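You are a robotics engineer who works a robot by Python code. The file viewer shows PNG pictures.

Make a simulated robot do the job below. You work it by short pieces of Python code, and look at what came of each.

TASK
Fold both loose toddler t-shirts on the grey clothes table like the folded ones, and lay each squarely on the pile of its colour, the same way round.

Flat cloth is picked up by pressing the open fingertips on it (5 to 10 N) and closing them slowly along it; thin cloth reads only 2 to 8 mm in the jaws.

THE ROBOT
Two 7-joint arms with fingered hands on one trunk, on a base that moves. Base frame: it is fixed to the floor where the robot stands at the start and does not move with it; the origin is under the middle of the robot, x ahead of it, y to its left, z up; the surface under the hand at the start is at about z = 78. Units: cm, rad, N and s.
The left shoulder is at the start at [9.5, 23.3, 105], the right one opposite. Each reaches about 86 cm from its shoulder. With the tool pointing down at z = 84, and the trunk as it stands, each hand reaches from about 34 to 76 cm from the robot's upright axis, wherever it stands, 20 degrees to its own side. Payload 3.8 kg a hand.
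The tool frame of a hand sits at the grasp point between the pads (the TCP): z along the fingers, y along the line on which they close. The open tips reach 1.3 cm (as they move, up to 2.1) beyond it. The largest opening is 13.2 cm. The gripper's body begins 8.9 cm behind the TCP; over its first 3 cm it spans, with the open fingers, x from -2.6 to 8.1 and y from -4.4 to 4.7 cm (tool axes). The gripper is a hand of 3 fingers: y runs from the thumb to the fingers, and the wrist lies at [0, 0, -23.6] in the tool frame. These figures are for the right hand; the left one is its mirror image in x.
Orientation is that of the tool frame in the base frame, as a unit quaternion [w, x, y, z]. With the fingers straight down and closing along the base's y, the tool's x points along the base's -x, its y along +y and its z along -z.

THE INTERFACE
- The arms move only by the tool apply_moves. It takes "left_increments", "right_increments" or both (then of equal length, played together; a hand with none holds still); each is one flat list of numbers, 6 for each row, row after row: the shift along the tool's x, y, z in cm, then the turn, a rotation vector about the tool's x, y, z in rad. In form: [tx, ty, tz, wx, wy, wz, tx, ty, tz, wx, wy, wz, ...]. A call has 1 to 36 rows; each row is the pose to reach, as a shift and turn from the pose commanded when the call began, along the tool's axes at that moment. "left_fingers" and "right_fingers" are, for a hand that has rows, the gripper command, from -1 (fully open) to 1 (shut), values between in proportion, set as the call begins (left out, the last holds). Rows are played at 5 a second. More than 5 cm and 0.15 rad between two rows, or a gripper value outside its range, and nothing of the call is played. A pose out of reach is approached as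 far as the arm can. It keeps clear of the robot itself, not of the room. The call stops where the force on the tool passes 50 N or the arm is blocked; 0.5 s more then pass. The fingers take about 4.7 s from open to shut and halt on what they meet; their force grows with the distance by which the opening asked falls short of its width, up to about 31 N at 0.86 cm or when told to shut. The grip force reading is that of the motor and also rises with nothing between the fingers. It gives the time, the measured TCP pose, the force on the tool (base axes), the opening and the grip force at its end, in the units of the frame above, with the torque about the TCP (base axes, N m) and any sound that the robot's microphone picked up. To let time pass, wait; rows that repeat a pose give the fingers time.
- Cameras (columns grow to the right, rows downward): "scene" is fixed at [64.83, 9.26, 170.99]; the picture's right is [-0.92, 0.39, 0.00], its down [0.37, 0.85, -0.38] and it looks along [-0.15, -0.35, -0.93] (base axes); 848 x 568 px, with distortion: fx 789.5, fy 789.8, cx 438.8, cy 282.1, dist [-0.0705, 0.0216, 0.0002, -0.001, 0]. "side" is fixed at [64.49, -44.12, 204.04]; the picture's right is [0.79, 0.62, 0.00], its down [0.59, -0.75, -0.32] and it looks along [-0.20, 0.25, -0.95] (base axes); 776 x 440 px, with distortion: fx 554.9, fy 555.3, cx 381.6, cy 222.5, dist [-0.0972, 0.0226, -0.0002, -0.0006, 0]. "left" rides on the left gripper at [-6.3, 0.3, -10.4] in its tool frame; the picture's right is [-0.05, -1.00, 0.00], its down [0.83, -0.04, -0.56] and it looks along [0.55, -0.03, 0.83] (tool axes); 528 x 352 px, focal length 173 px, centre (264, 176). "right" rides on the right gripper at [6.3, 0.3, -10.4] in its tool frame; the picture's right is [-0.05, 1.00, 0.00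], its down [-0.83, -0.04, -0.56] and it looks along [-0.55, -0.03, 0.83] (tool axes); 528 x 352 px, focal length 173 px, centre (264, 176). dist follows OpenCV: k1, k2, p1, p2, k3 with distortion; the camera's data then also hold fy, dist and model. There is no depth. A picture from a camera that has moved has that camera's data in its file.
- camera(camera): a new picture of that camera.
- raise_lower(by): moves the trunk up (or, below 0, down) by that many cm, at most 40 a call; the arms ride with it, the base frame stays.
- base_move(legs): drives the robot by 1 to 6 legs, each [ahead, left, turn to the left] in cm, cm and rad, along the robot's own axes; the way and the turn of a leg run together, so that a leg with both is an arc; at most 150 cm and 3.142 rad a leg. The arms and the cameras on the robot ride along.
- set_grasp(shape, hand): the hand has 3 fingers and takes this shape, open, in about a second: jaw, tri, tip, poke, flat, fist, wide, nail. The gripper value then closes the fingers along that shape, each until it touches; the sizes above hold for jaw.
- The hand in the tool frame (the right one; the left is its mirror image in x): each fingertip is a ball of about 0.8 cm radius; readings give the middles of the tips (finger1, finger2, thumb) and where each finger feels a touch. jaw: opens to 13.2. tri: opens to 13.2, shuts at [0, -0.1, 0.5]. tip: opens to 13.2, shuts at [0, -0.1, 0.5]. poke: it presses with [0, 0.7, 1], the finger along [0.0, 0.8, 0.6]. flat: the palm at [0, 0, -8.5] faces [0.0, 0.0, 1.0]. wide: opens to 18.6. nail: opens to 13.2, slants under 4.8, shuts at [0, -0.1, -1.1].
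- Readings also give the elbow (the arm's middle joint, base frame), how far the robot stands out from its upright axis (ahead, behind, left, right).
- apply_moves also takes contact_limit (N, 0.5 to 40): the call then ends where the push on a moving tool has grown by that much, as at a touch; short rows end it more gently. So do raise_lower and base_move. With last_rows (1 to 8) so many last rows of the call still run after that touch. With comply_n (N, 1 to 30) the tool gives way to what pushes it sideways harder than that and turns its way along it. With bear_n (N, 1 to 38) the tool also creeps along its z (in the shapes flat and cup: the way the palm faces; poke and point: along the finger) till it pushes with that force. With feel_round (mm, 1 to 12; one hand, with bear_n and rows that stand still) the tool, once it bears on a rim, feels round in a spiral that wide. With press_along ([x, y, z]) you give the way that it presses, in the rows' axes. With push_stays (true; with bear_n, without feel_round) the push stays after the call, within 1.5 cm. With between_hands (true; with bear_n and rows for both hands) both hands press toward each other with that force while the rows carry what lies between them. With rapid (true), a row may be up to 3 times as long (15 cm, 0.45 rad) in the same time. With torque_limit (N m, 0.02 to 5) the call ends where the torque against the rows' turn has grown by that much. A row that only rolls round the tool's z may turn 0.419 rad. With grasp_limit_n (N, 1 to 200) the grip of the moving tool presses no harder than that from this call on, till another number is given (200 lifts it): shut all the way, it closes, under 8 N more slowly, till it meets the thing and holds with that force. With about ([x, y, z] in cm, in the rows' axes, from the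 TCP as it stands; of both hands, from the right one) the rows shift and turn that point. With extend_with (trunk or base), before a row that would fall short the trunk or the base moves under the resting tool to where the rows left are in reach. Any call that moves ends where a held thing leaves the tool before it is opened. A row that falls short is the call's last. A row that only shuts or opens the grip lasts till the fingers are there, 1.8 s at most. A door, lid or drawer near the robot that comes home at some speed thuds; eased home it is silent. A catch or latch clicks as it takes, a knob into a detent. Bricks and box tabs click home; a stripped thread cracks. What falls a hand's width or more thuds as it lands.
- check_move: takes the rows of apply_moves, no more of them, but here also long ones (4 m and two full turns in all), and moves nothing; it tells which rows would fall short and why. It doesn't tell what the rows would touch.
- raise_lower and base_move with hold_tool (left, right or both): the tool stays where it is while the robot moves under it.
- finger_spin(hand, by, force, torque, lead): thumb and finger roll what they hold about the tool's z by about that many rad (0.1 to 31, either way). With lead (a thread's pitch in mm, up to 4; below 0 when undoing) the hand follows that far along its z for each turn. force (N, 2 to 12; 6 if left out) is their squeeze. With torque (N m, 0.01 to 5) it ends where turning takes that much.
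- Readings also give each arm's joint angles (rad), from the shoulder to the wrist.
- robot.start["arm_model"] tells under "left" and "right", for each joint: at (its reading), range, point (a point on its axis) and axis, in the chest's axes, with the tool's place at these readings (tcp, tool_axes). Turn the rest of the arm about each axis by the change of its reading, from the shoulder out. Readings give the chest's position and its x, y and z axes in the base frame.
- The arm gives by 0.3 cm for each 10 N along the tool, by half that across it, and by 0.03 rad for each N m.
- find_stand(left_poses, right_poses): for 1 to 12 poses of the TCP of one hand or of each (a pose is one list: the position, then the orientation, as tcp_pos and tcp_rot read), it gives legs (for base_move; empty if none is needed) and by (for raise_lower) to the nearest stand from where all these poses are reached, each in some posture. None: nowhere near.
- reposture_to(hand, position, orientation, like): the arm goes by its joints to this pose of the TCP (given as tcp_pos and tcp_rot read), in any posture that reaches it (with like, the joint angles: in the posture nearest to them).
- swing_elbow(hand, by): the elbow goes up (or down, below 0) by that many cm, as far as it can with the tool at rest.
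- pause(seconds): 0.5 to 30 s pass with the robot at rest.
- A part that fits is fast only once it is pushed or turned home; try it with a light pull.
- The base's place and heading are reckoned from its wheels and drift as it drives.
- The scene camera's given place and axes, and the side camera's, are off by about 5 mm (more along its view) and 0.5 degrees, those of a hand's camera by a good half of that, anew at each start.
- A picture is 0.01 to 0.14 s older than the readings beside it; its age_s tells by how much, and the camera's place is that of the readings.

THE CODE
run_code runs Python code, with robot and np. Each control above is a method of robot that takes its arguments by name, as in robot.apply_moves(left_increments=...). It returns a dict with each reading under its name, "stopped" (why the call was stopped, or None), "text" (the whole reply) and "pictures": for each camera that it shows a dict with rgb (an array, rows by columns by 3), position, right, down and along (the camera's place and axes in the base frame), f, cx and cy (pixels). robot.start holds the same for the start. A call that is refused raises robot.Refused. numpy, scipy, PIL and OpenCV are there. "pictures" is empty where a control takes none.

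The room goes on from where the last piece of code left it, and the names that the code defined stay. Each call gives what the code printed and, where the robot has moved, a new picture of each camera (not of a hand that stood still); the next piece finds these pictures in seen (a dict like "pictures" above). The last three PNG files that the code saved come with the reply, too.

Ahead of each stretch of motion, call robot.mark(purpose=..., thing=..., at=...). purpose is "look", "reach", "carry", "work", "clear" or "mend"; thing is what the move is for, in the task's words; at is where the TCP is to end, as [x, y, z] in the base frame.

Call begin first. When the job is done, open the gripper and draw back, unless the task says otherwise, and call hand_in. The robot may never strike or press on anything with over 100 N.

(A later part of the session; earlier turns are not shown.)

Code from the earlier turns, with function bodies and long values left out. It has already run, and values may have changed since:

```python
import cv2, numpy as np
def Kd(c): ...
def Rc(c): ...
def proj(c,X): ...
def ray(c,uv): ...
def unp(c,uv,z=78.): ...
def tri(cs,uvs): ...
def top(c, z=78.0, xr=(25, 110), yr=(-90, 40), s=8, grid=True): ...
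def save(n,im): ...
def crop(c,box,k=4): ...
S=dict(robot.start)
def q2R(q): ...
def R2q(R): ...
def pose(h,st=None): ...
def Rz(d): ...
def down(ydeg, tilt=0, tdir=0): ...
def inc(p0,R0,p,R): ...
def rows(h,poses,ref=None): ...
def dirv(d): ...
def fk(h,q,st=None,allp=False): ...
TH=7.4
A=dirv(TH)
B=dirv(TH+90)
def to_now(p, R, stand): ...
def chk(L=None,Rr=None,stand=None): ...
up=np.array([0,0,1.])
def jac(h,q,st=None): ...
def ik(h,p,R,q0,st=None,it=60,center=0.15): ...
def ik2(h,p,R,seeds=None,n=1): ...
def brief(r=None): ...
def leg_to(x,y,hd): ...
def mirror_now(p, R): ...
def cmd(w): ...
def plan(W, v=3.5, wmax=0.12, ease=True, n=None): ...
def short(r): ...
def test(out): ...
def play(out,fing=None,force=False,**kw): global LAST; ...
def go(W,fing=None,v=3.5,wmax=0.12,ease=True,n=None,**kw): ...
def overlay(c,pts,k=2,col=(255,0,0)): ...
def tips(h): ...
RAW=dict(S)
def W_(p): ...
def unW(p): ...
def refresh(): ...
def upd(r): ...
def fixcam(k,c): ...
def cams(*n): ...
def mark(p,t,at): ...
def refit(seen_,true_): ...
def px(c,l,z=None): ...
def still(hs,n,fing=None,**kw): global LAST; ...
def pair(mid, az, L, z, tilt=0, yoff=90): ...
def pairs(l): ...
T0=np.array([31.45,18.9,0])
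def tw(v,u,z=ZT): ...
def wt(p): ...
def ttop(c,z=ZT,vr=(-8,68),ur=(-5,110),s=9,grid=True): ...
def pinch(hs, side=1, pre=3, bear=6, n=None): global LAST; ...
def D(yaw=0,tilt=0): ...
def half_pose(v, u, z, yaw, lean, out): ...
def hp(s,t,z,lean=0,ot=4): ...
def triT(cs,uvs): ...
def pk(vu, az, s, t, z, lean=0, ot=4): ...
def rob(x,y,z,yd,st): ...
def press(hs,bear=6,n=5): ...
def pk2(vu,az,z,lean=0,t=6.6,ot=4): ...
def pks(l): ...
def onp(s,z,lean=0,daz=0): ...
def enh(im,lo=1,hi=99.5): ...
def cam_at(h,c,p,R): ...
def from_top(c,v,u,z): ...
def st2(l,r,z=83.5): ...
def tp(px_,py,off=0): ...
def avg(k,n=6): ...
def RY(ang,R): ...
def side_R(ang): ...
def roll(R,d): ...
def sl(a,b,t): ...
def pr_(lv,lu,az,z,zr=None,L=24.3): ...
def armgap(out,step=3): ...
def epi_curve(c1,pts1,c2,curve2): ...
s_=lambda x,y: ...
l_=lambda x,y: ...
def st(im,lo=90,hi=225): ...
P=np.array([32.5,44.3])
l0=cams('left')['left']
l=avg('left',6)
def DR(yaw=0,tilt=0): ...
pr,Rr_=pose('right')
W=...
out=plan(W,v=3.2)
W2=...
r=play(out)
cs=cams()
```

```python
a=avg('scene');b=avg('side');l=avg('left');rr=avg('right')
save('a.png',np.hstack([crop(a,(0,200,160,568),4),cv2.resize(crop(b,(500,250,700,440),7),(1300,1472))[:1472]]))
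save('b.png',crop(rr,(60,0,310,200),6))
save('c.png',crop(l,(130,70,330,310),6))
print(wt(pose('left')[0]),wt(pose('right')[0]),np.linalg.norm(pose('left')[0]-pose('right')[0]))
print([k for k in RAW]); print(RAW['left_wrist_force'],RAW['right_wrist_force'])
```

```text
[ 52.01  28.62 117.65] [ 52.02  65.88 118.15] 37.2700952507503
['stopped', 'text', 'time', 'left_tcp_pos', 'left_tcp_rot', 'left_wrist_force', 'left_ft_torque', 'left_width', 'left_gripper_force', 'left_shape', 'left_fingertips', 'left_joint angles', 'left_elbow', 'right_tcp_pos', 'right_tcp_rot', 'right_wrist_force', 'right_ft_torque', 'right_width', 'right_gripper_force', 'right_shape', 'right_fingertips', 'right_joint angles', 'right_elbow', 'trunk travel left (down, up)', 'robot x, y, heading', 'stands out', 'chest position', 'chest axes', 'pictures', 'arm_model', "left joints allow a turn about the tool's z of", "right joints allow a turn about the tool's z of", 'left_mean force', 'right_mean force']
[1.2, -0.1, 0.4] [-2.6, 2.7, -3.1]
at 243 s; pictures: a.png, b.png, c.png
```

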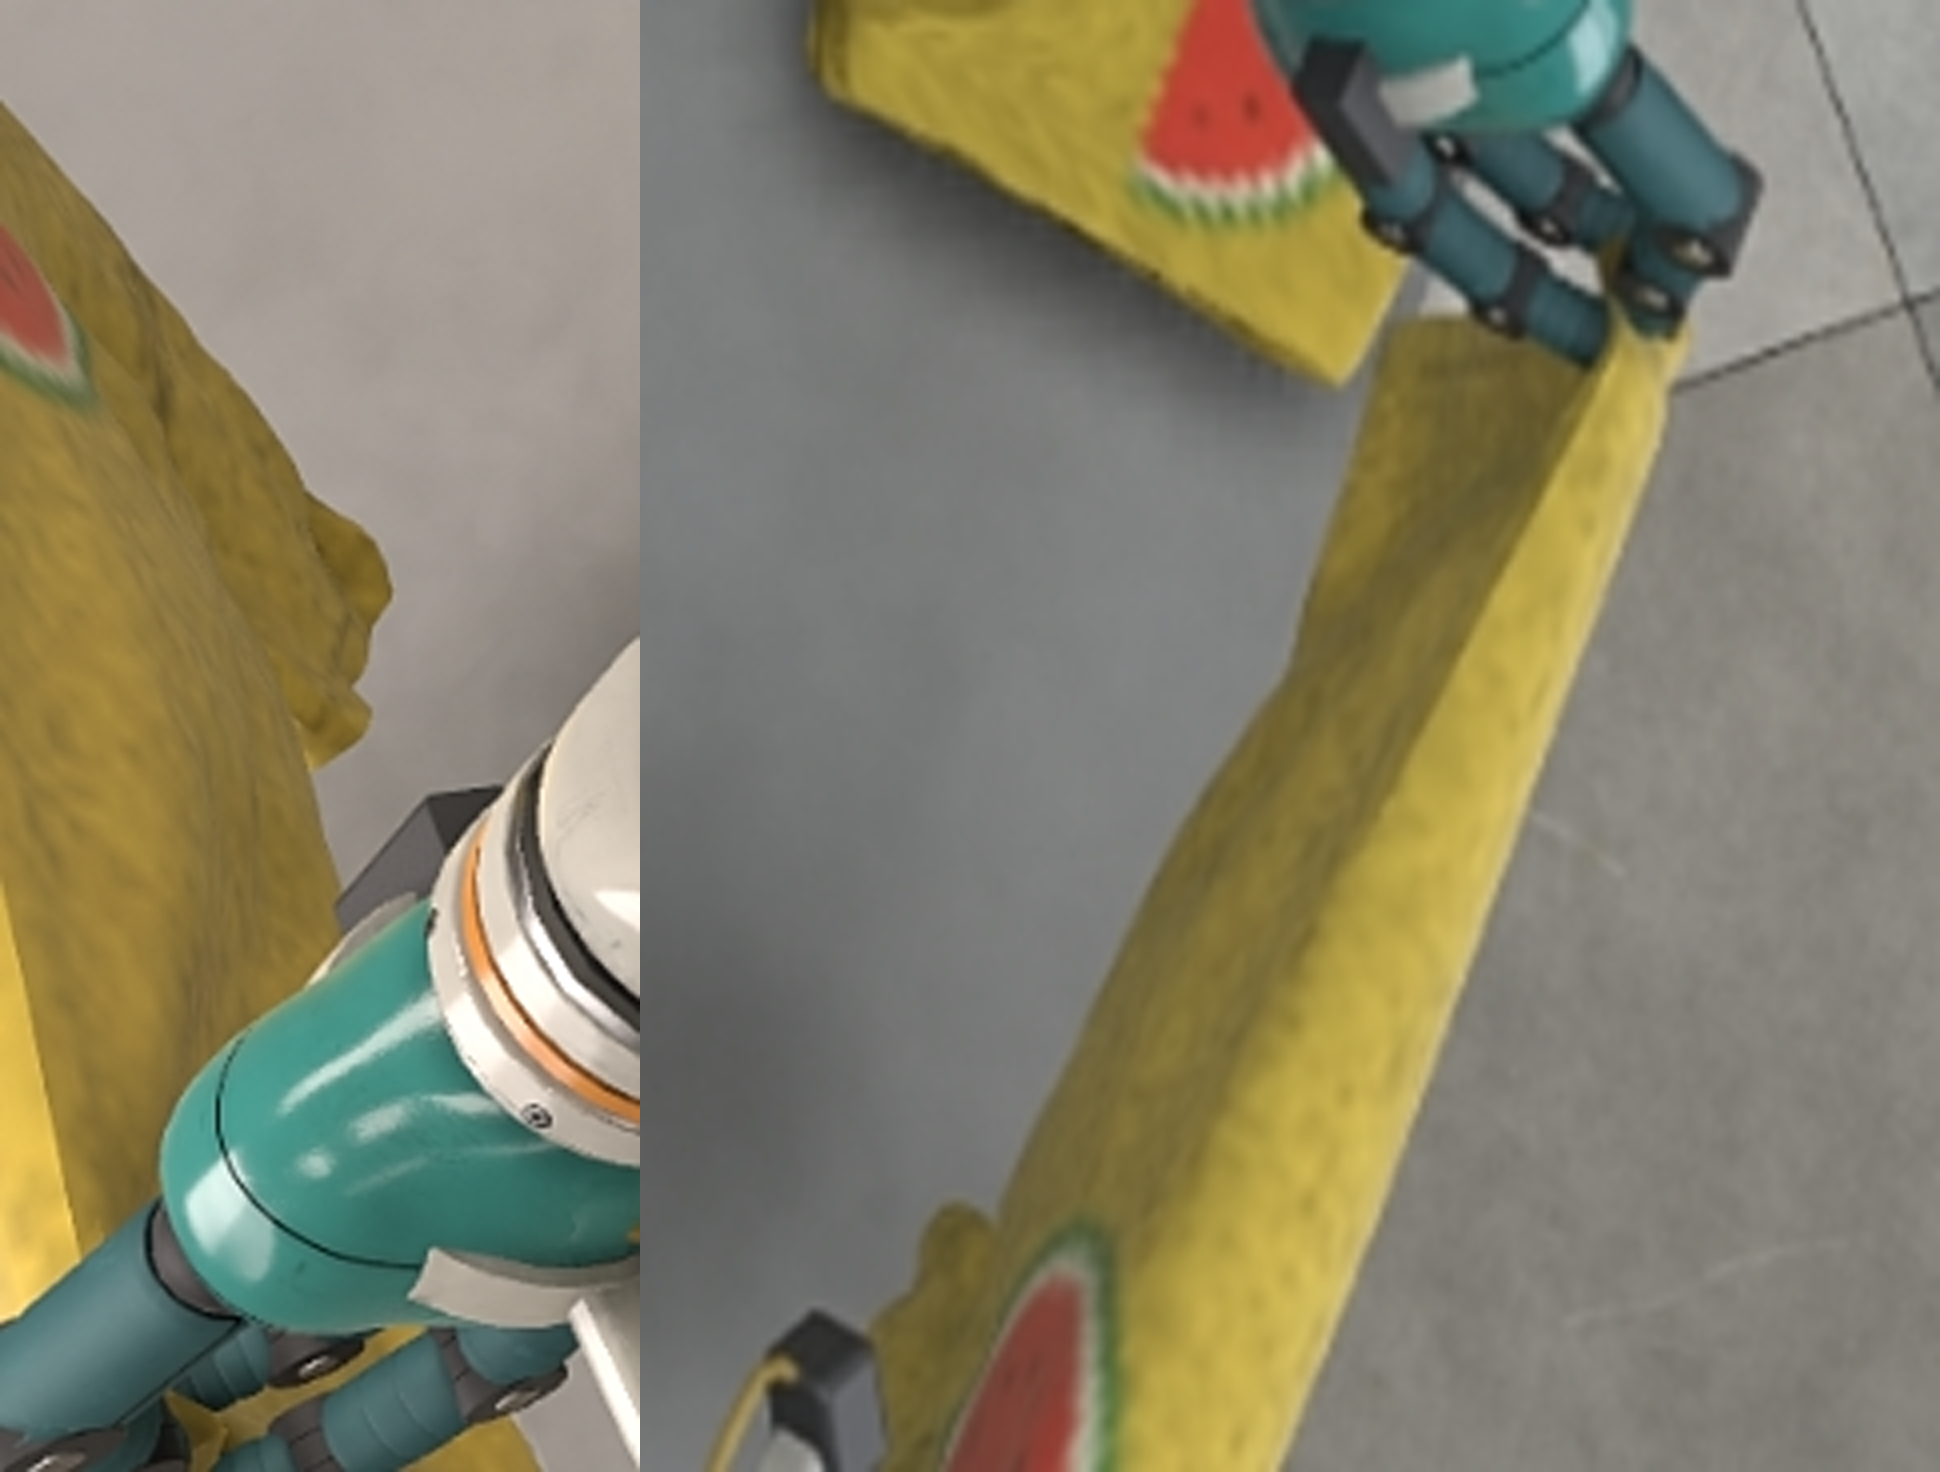

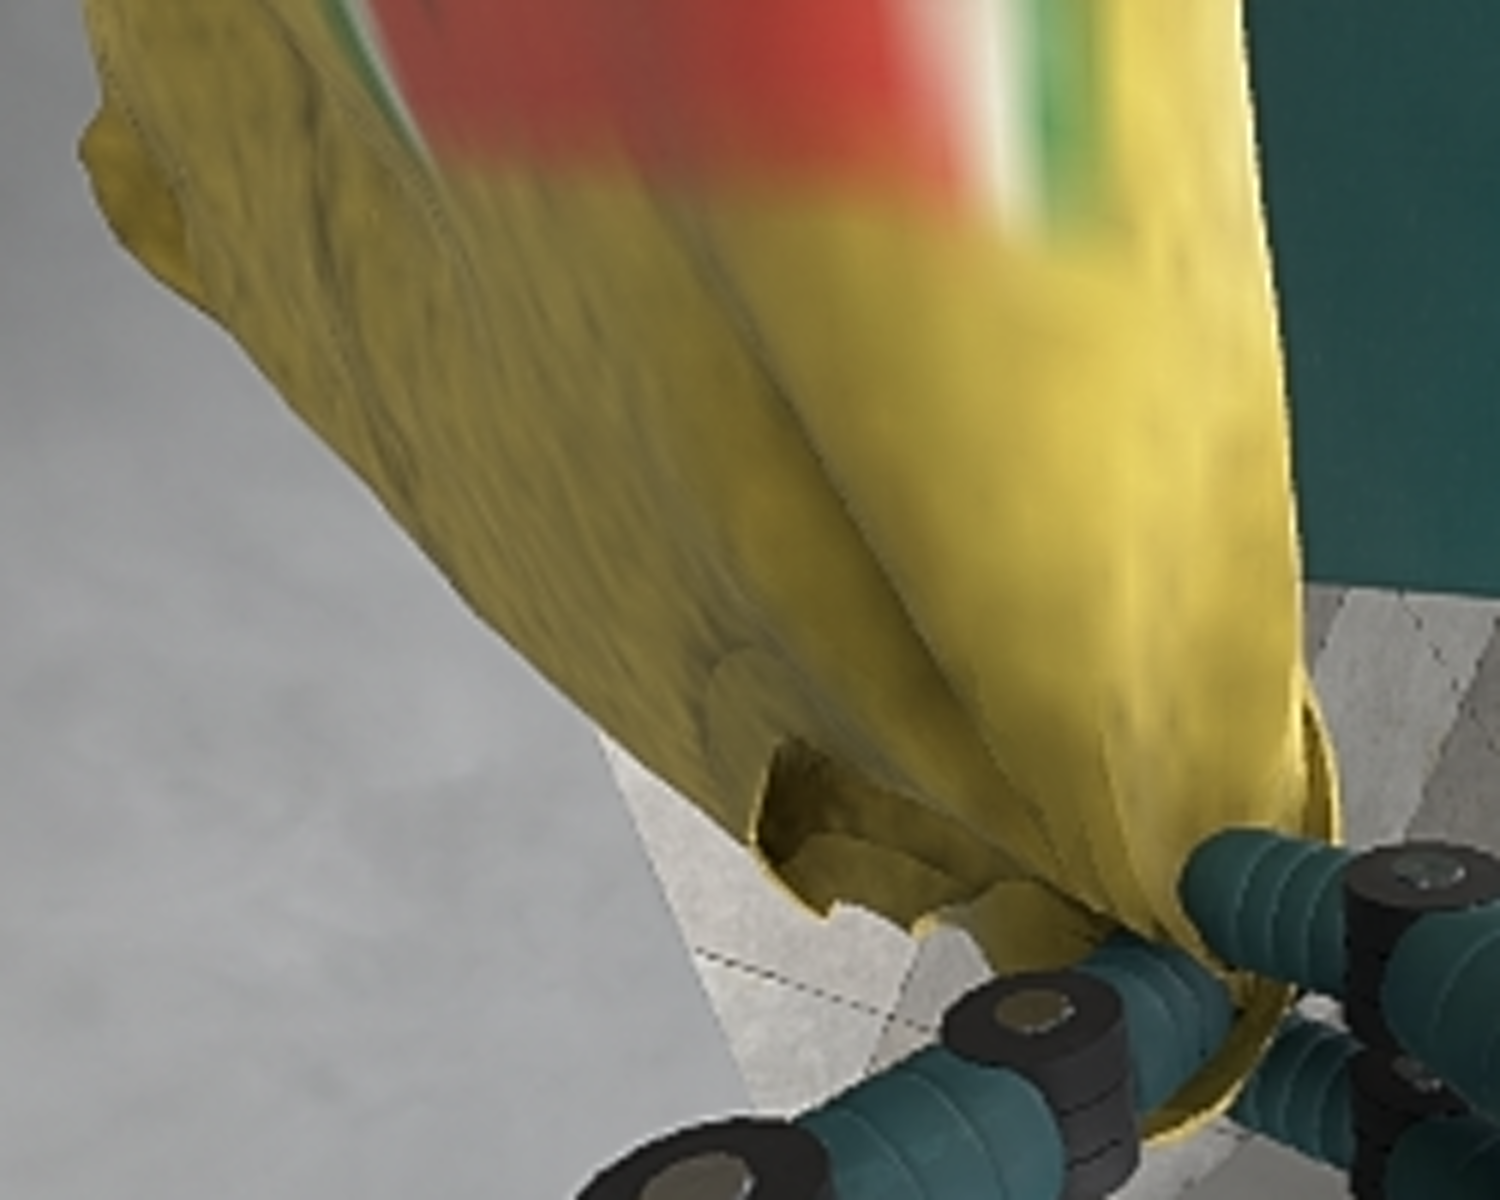

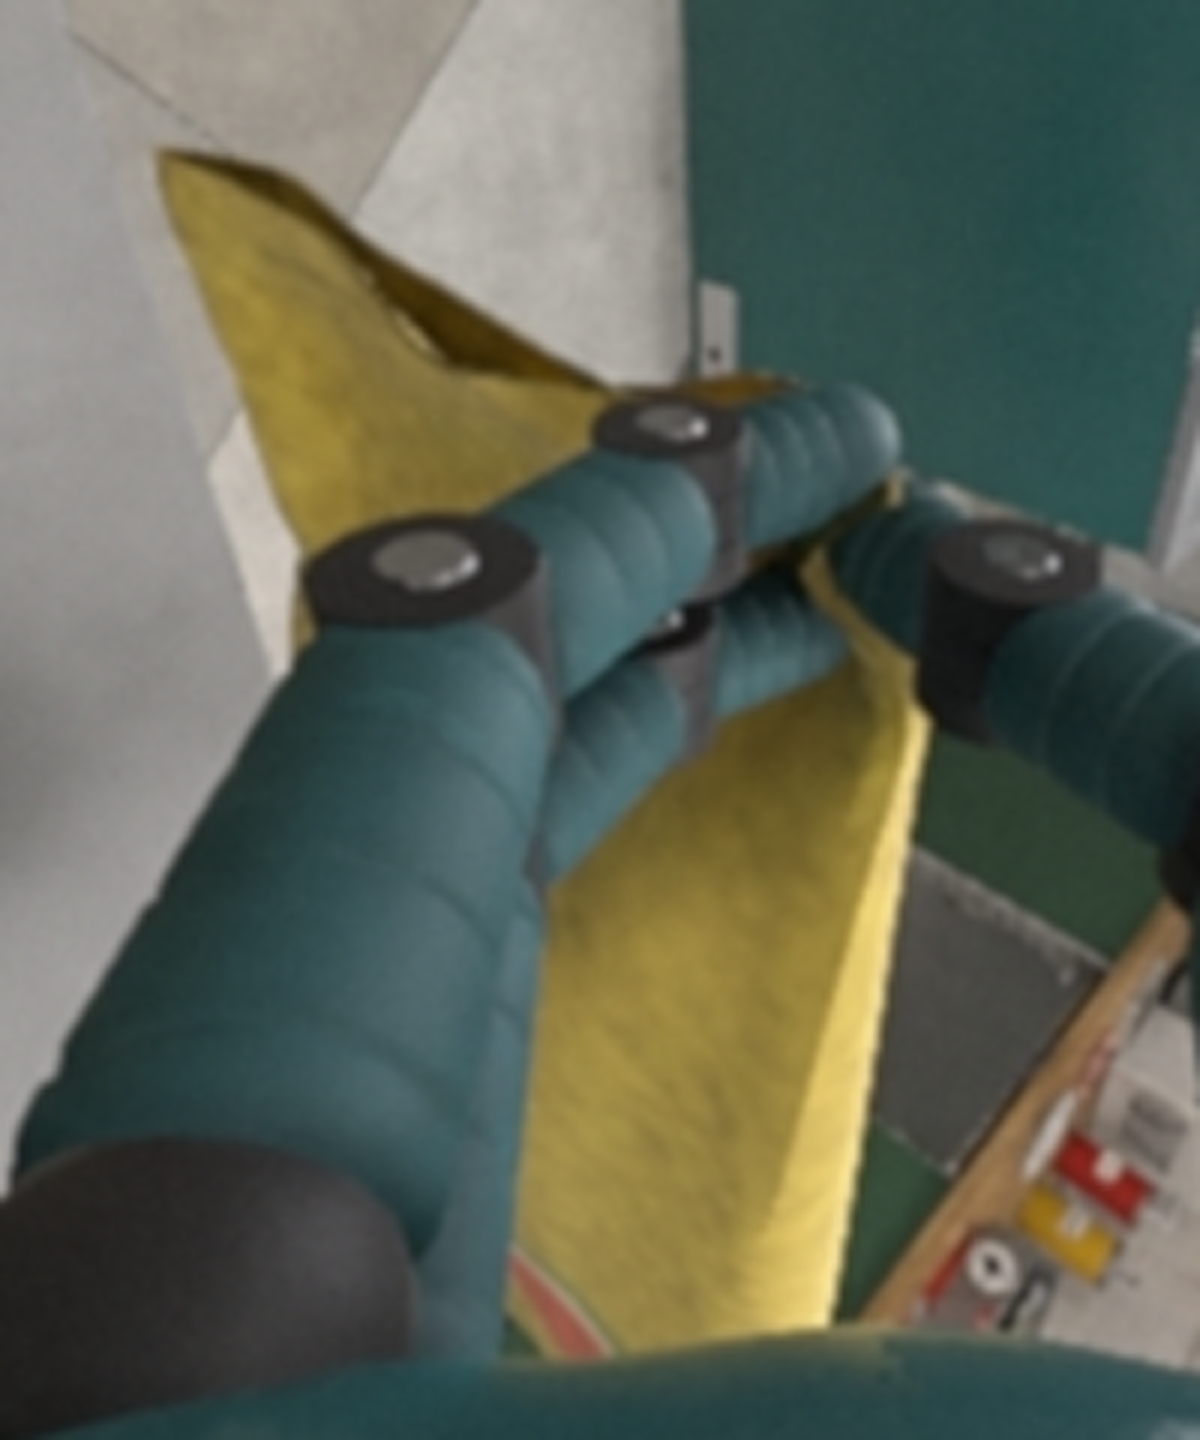

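```python
print('hem2',triT([l,b],[(156.7,95.3),(616.9,291.3)]))
print('sleeve',triT([a,rr],[(97.5,347.5),(73.3,25)]))
print('sleeve b',triT([a,b],[(90,381),(500+(960-640)/6.5,250+1205/1472*190)]))
# top edge in the side view, taken to lie in the plane v=52.8
def onv(c,uv,v):
    d=ray(c,uv)[0] if np.ndim(ray(c,uv))>1 else ray(c,uv); p=np.array(c['position']);t=(v-wt(p)[0])/(d@A);return wt(p+t*d)
for X,Y in[(1690,330),(1660,450),(1560,750),(1460,1000),(1360,1280),(1285,1465)]:
    print(np.round(onv(b,(500+(X-640)/6.5,250+Y/1472*190),53.5),1))
```

```text
hem2 (array([ 52.56,  26.2 , 101.52]), array([0.12, 0.12]))
sleeve (array([50.98, 54.87, 89.12]), array([0.02, 0.02]))
sleeve b (array([52.48, 50.2 , 92.49]), array([0.23, 0.23]))
[ 53.5  30.7 121.5]
[ 53.5  33.6 122.3]
[ 53.5  40.3 122.8]
[ 53.5  45.6 122.3]
[ 53.5  51.5 122.6]
[ 53.5  55.2 122.4]
at 243 s; pictures: none, as the robot has not moved
```

```python
def planeview(c,v,ur=(20,76),zr=(82,126),s=14):
    us=np.arange(ur[0],ur[1],1/s);zs=np.arange(zr[1],zr[0],-1/s);U,Z=np.meshgrid(us,zs)
    X=T0+v*A-U[...,None]*B+Z[...,None]*up
    uv=proj(c,X).astype(np.float32);im=cv2.remap(np.ascontiguousarray(c['rgb']),uv[...,0],uv[...,1],cv2.INTER_CUBIC)
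    ov=im.copy()
    for z in range(85,126,5): r=int((zr[1]-z)*s);cv2.line(ov,(0,r),(im.shape[1],r),(255,255,255),1);cv2.putText(im,str(z),(2,r-2),0,0.45,(255,0,0),1)
    for u in range(20,76,5): q=int((u-ur[0])*s);cv2.line(ov,(q,0),(q,im.shape[0]),(255,255,255),1);cv2.putText(im,str(u),(q+2,12),0,0.45,(255,0,0),1)
    return cv2.addWeighted(im,0.8,ov,0.2,0)
save('a.png',np.vstack([np.hstack([planeview(c,52.3) for c in(a,b)]),np.hstack([planeview(c,52.3) for c in(l,rr)])]))
print([np.round(wt(c['position']),1) for c in(a,b,l,rr)])
```

```text
[array([ 31.9,  13.9, 171. ]), array([ 24.6,  66.8, 204. ]), array([ 43.8,  22.4, 124.2]), array([ 44.3,  59.6, 125.1])]
at 243 s; pictures: a.png
```

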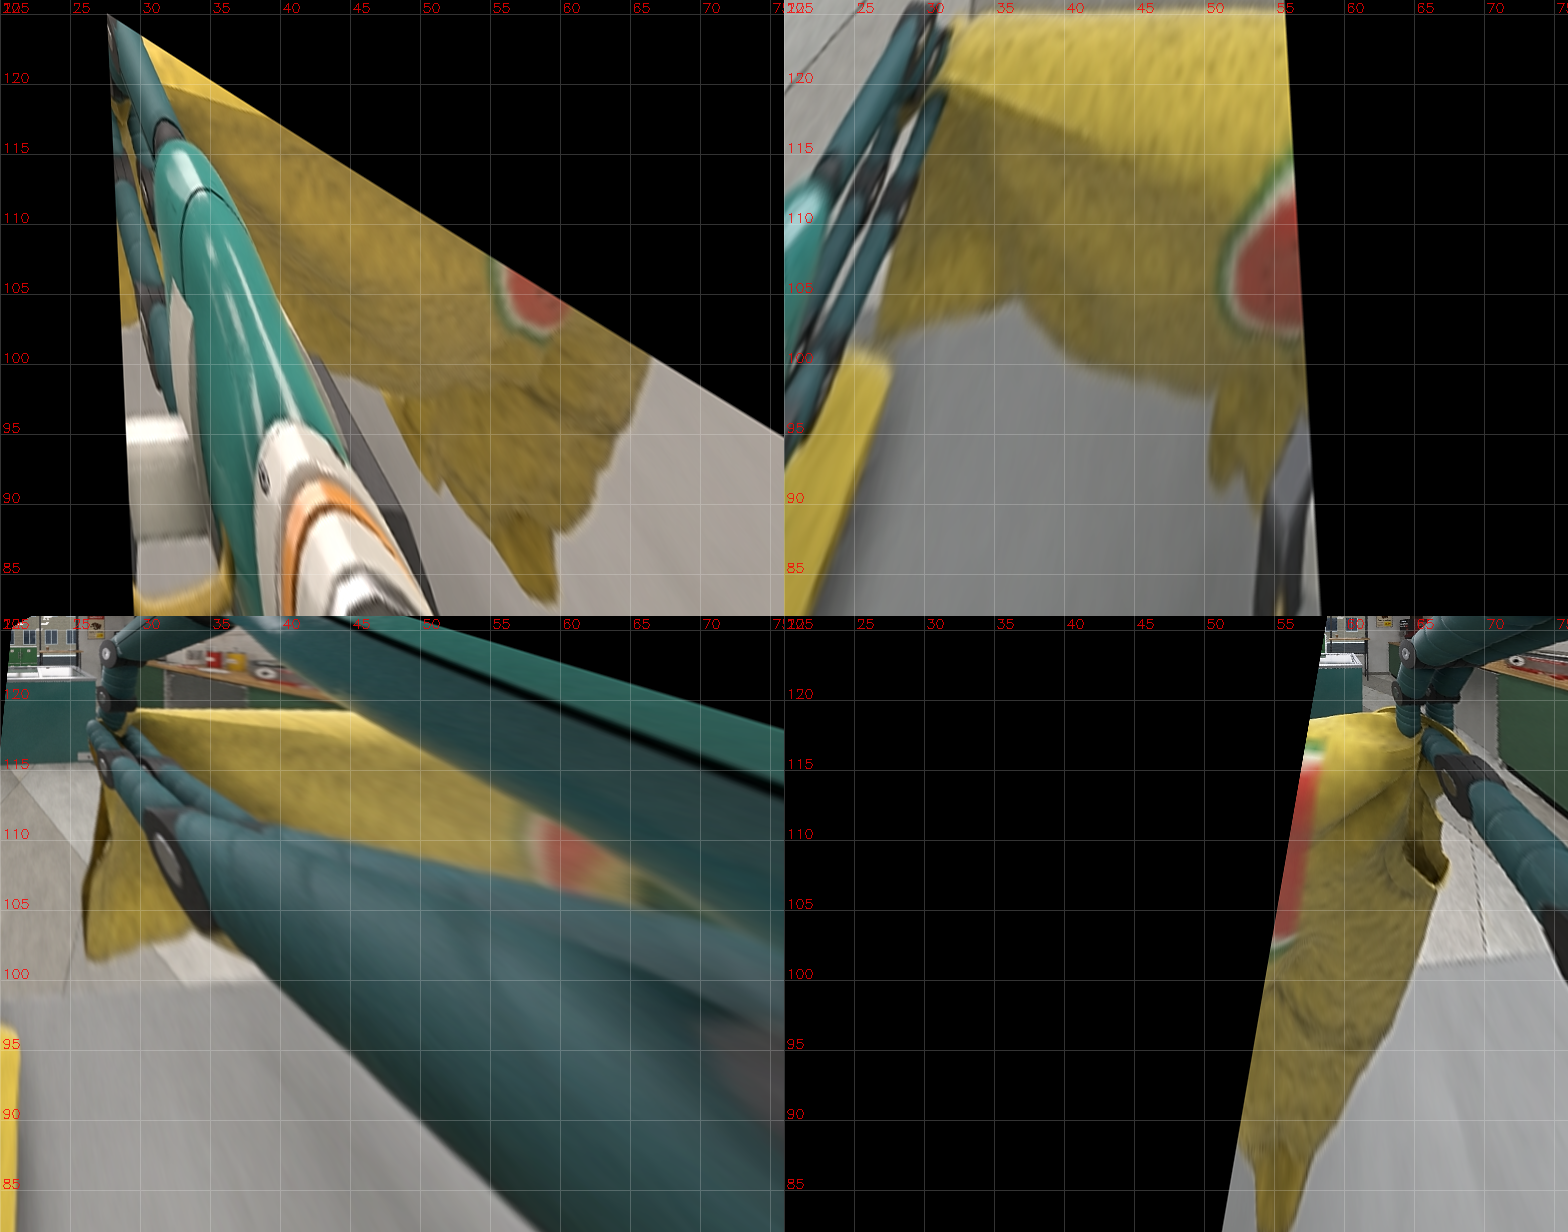

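```python
W={'left':[(tw(47.5,29.2,104),D(0,40)),(tw(42,29.8,94.5),D(0,30)),(tw(31,30.2,86),D(0,20)),(tw(22,30.5,81.2),D(0,12))],
   'right':[(tw(48.5,65.8,110),DR(0,44)),(tw(43,65.4,103.5),DR(0,35)),(tw(34,65,97.5),DR(0,24)),(tw(27,64.5,94),DR(0,15))]}
out=plan(W,v=3.2);print(test(out),armgap(out).min(),len(out['left']))
print(np.round([np.linalg.norm(x[0]-y[0]) for x,y in zip(out['left'],out['right'])],1))
mark('mend','hem of the yellow t-shirt',tw(22,30.5,81.2))
r=play(out);brief(r)
a=avg('scene');b=avg('side');l=avg('left')
save('a.png',np.hstack([ttop(c,78.6,(8,58),(18,78),16) for c in(a,b)]))
save('b.png',cv2.resize(l['rgb'],None,fx=3,fy=3,interpolation=cv2.INTER_CUBIC))
```

```text
{} 34.69835633343375 18
[37.3 37.2 37.2 37.2 37.1 37.1 37.  36.9 36.8 36.7 36.7 36.7 36.8 36.8 36.7 36.7 36.7 36.7]
left [57.18 -8.35 81.15] F [1.0, -0.1, 0.4] w 0.0 g 31.5 q [ 2.1   1.05 -1.5   2.13 -1.7   1.36  1.56]
right [ 66.52 -41.51  93.92] F [-0.3, 0.6, -0.7] w 0.0 g 31.0 q [ 2.17  1.5  -1.33  2.02  1.68 -1.49  1.02]
base [11.91, -23.69, 0.13] t 247.2
at 248 s; pictures: scene, right, left, side, a.png, b.png
```

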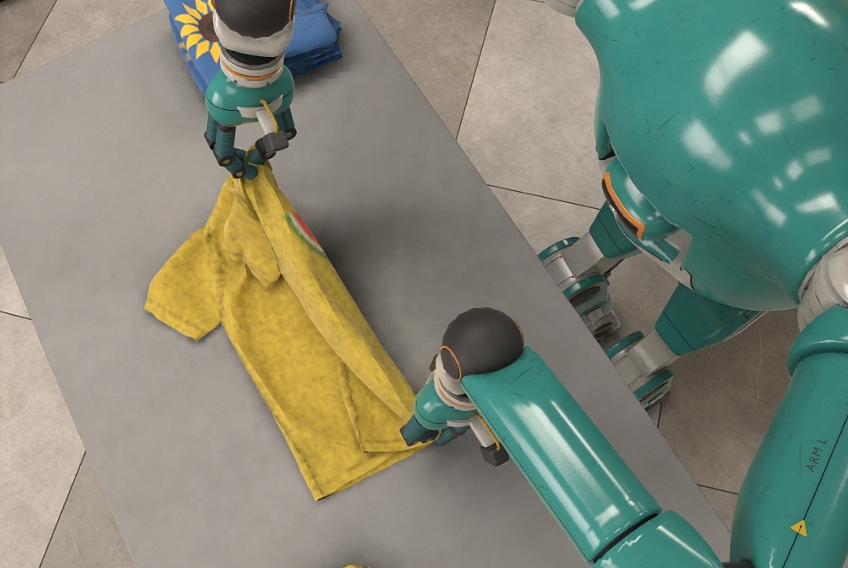

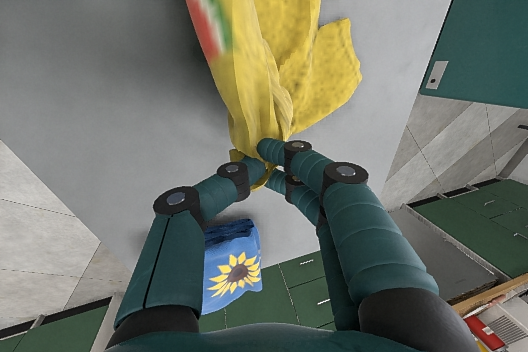

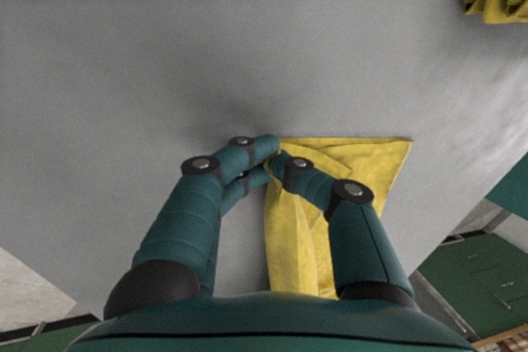

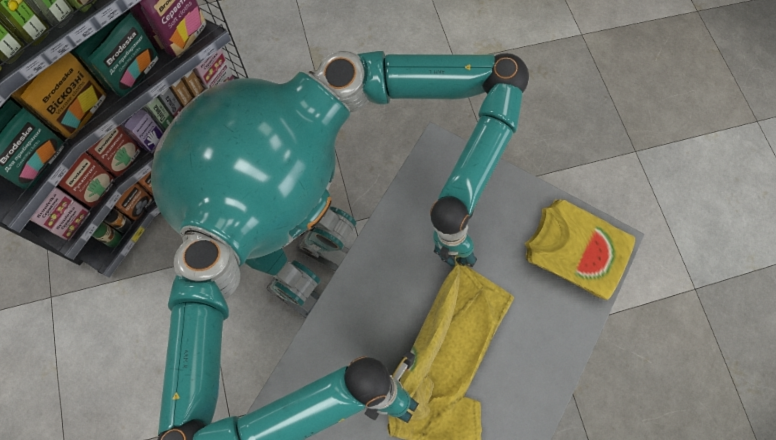

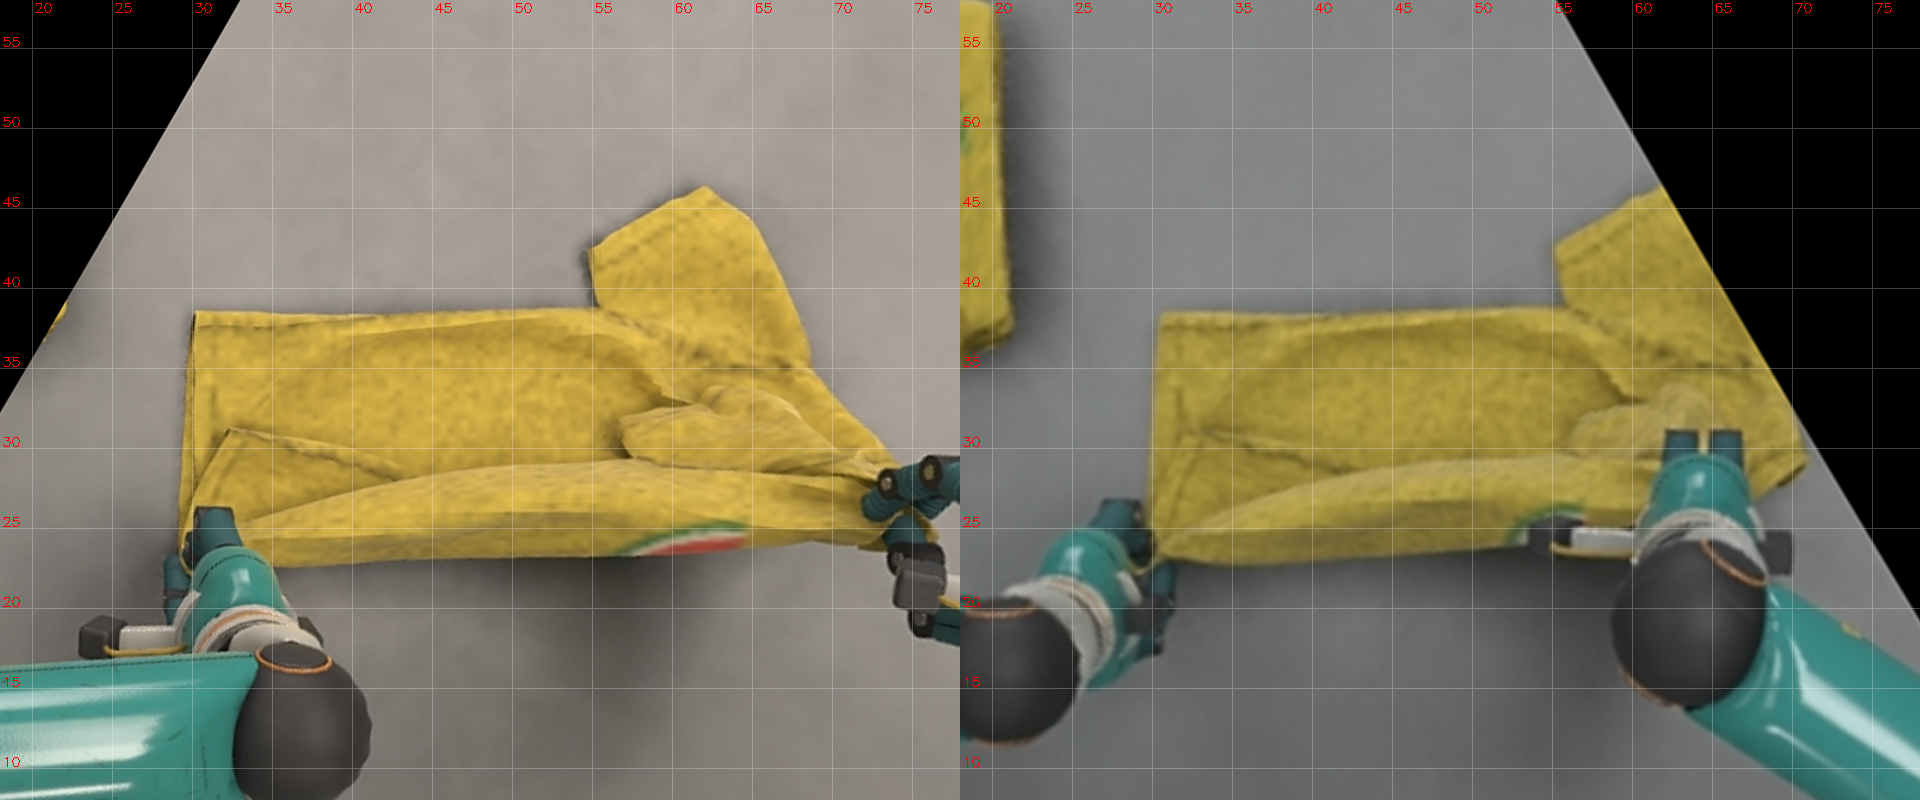

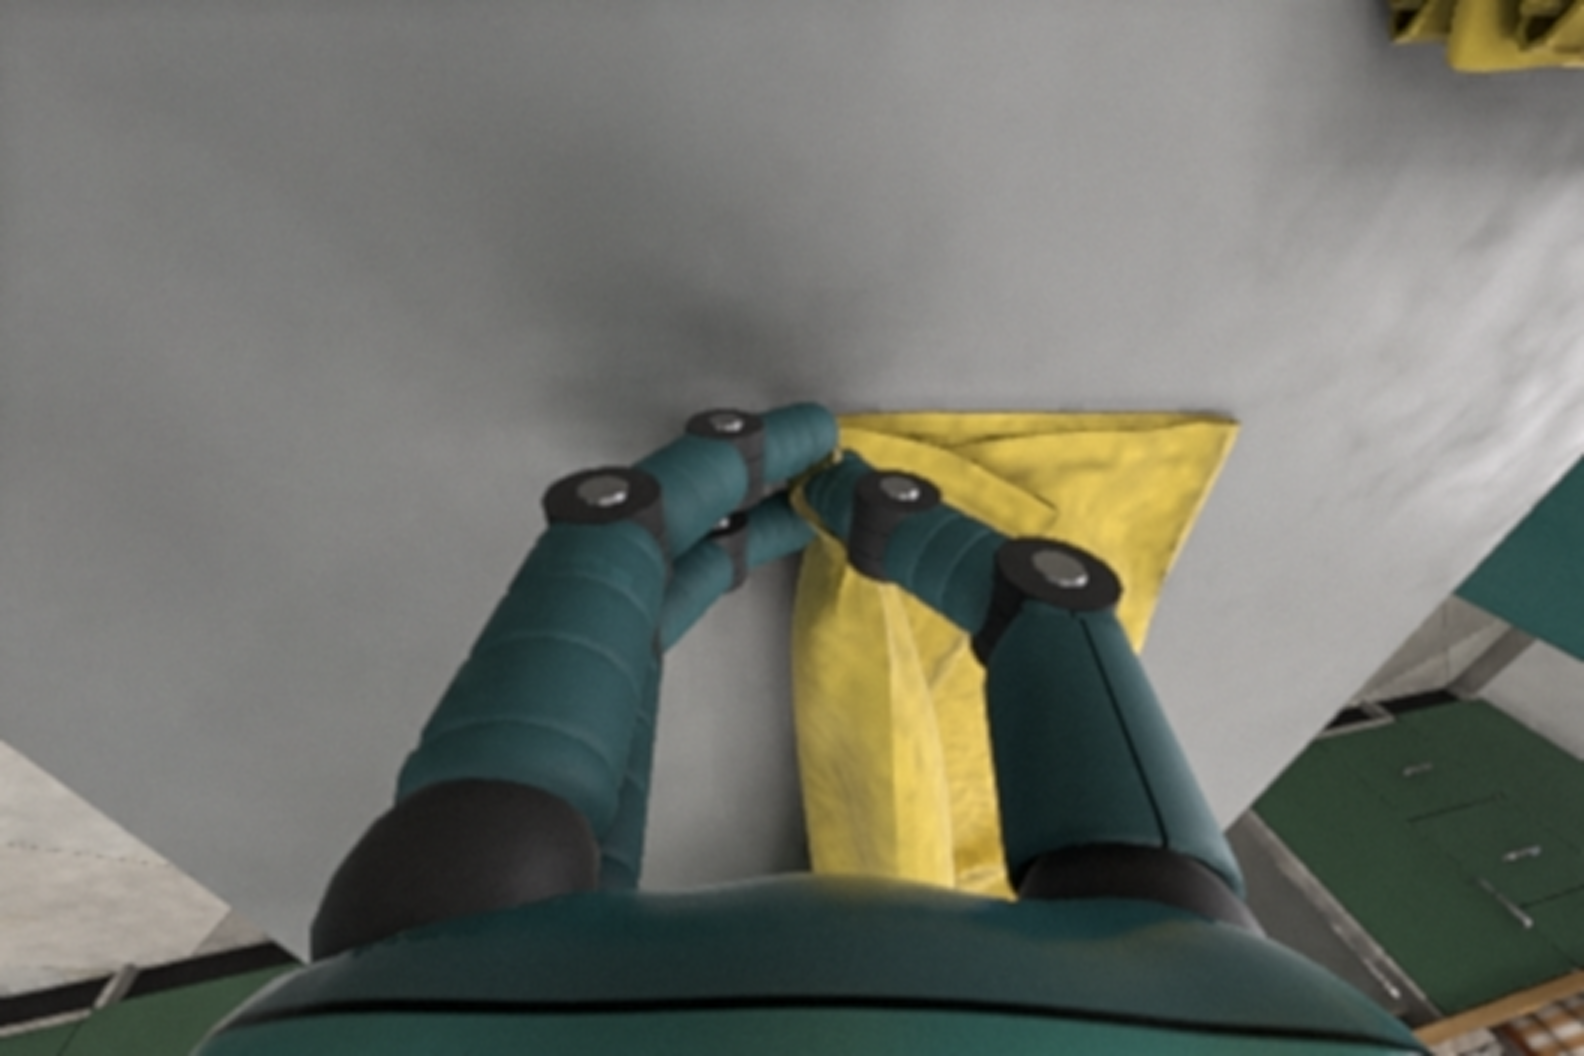

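```python
print(S['left_fingertips'])
pl,Rl=pose('left')
mark('mend','side flap at the hem of the yellow t-shirt',tw(30,35,79.8))
W={'left':[(tw(21.3,30.5,80.9),D(0,10)),(tw(20.6,30.6,81.2),D(0,8)),(tw(21,31,84.2),D(-2,5)),(tw(26,33.2,85),D(-8,0)),(tw(29.8,34.8,83.5),D(-12,0))]}
out=plan(W,v=1.6);print(len(out['left']))
r=play(out,{'left':2.8});brief(r);print(S['left_fingertips'])
a=avg('scene');b=avg('side');l=avg('left')
save('a.png',np.hstack([ttop(c,78.6,(10,45),(22,52),21) for c in(a,b,l)]))
save('b.png',cv2.resize(l['rgb'],None,fx=3,fy=3,interpolation=cv2.INTER_CUBIC))
```

```text
[[-1.2, 0.05, 0.53], [1.22, 0.44, 0.43], [0.06, -0.72, 0.43]]
12
left [ 65.56 -11.83  83.49] F [0.3, -0.2, 0.1] w 2.86 g 0.2 q [ 2.12  0.8  -1.43  1.52 -1.44  1.5   0.98]
right [ 66.55 -41.49  93.94] F [-0.5, 0.5, -0.7] w 0.0 g 30.7 q [ 2.18  1.5  -1.33  2.01  1.68 -1.49  1.02]
base [11.91, -23.69, 0.13] t 250.4
[[-1.12, 2.16, 0.52], [1.23, 2.14, 0.57], [0.02, -2.25, 0.4]]
at 251 s; pictures: scene, left, side, a.png, b.png
```

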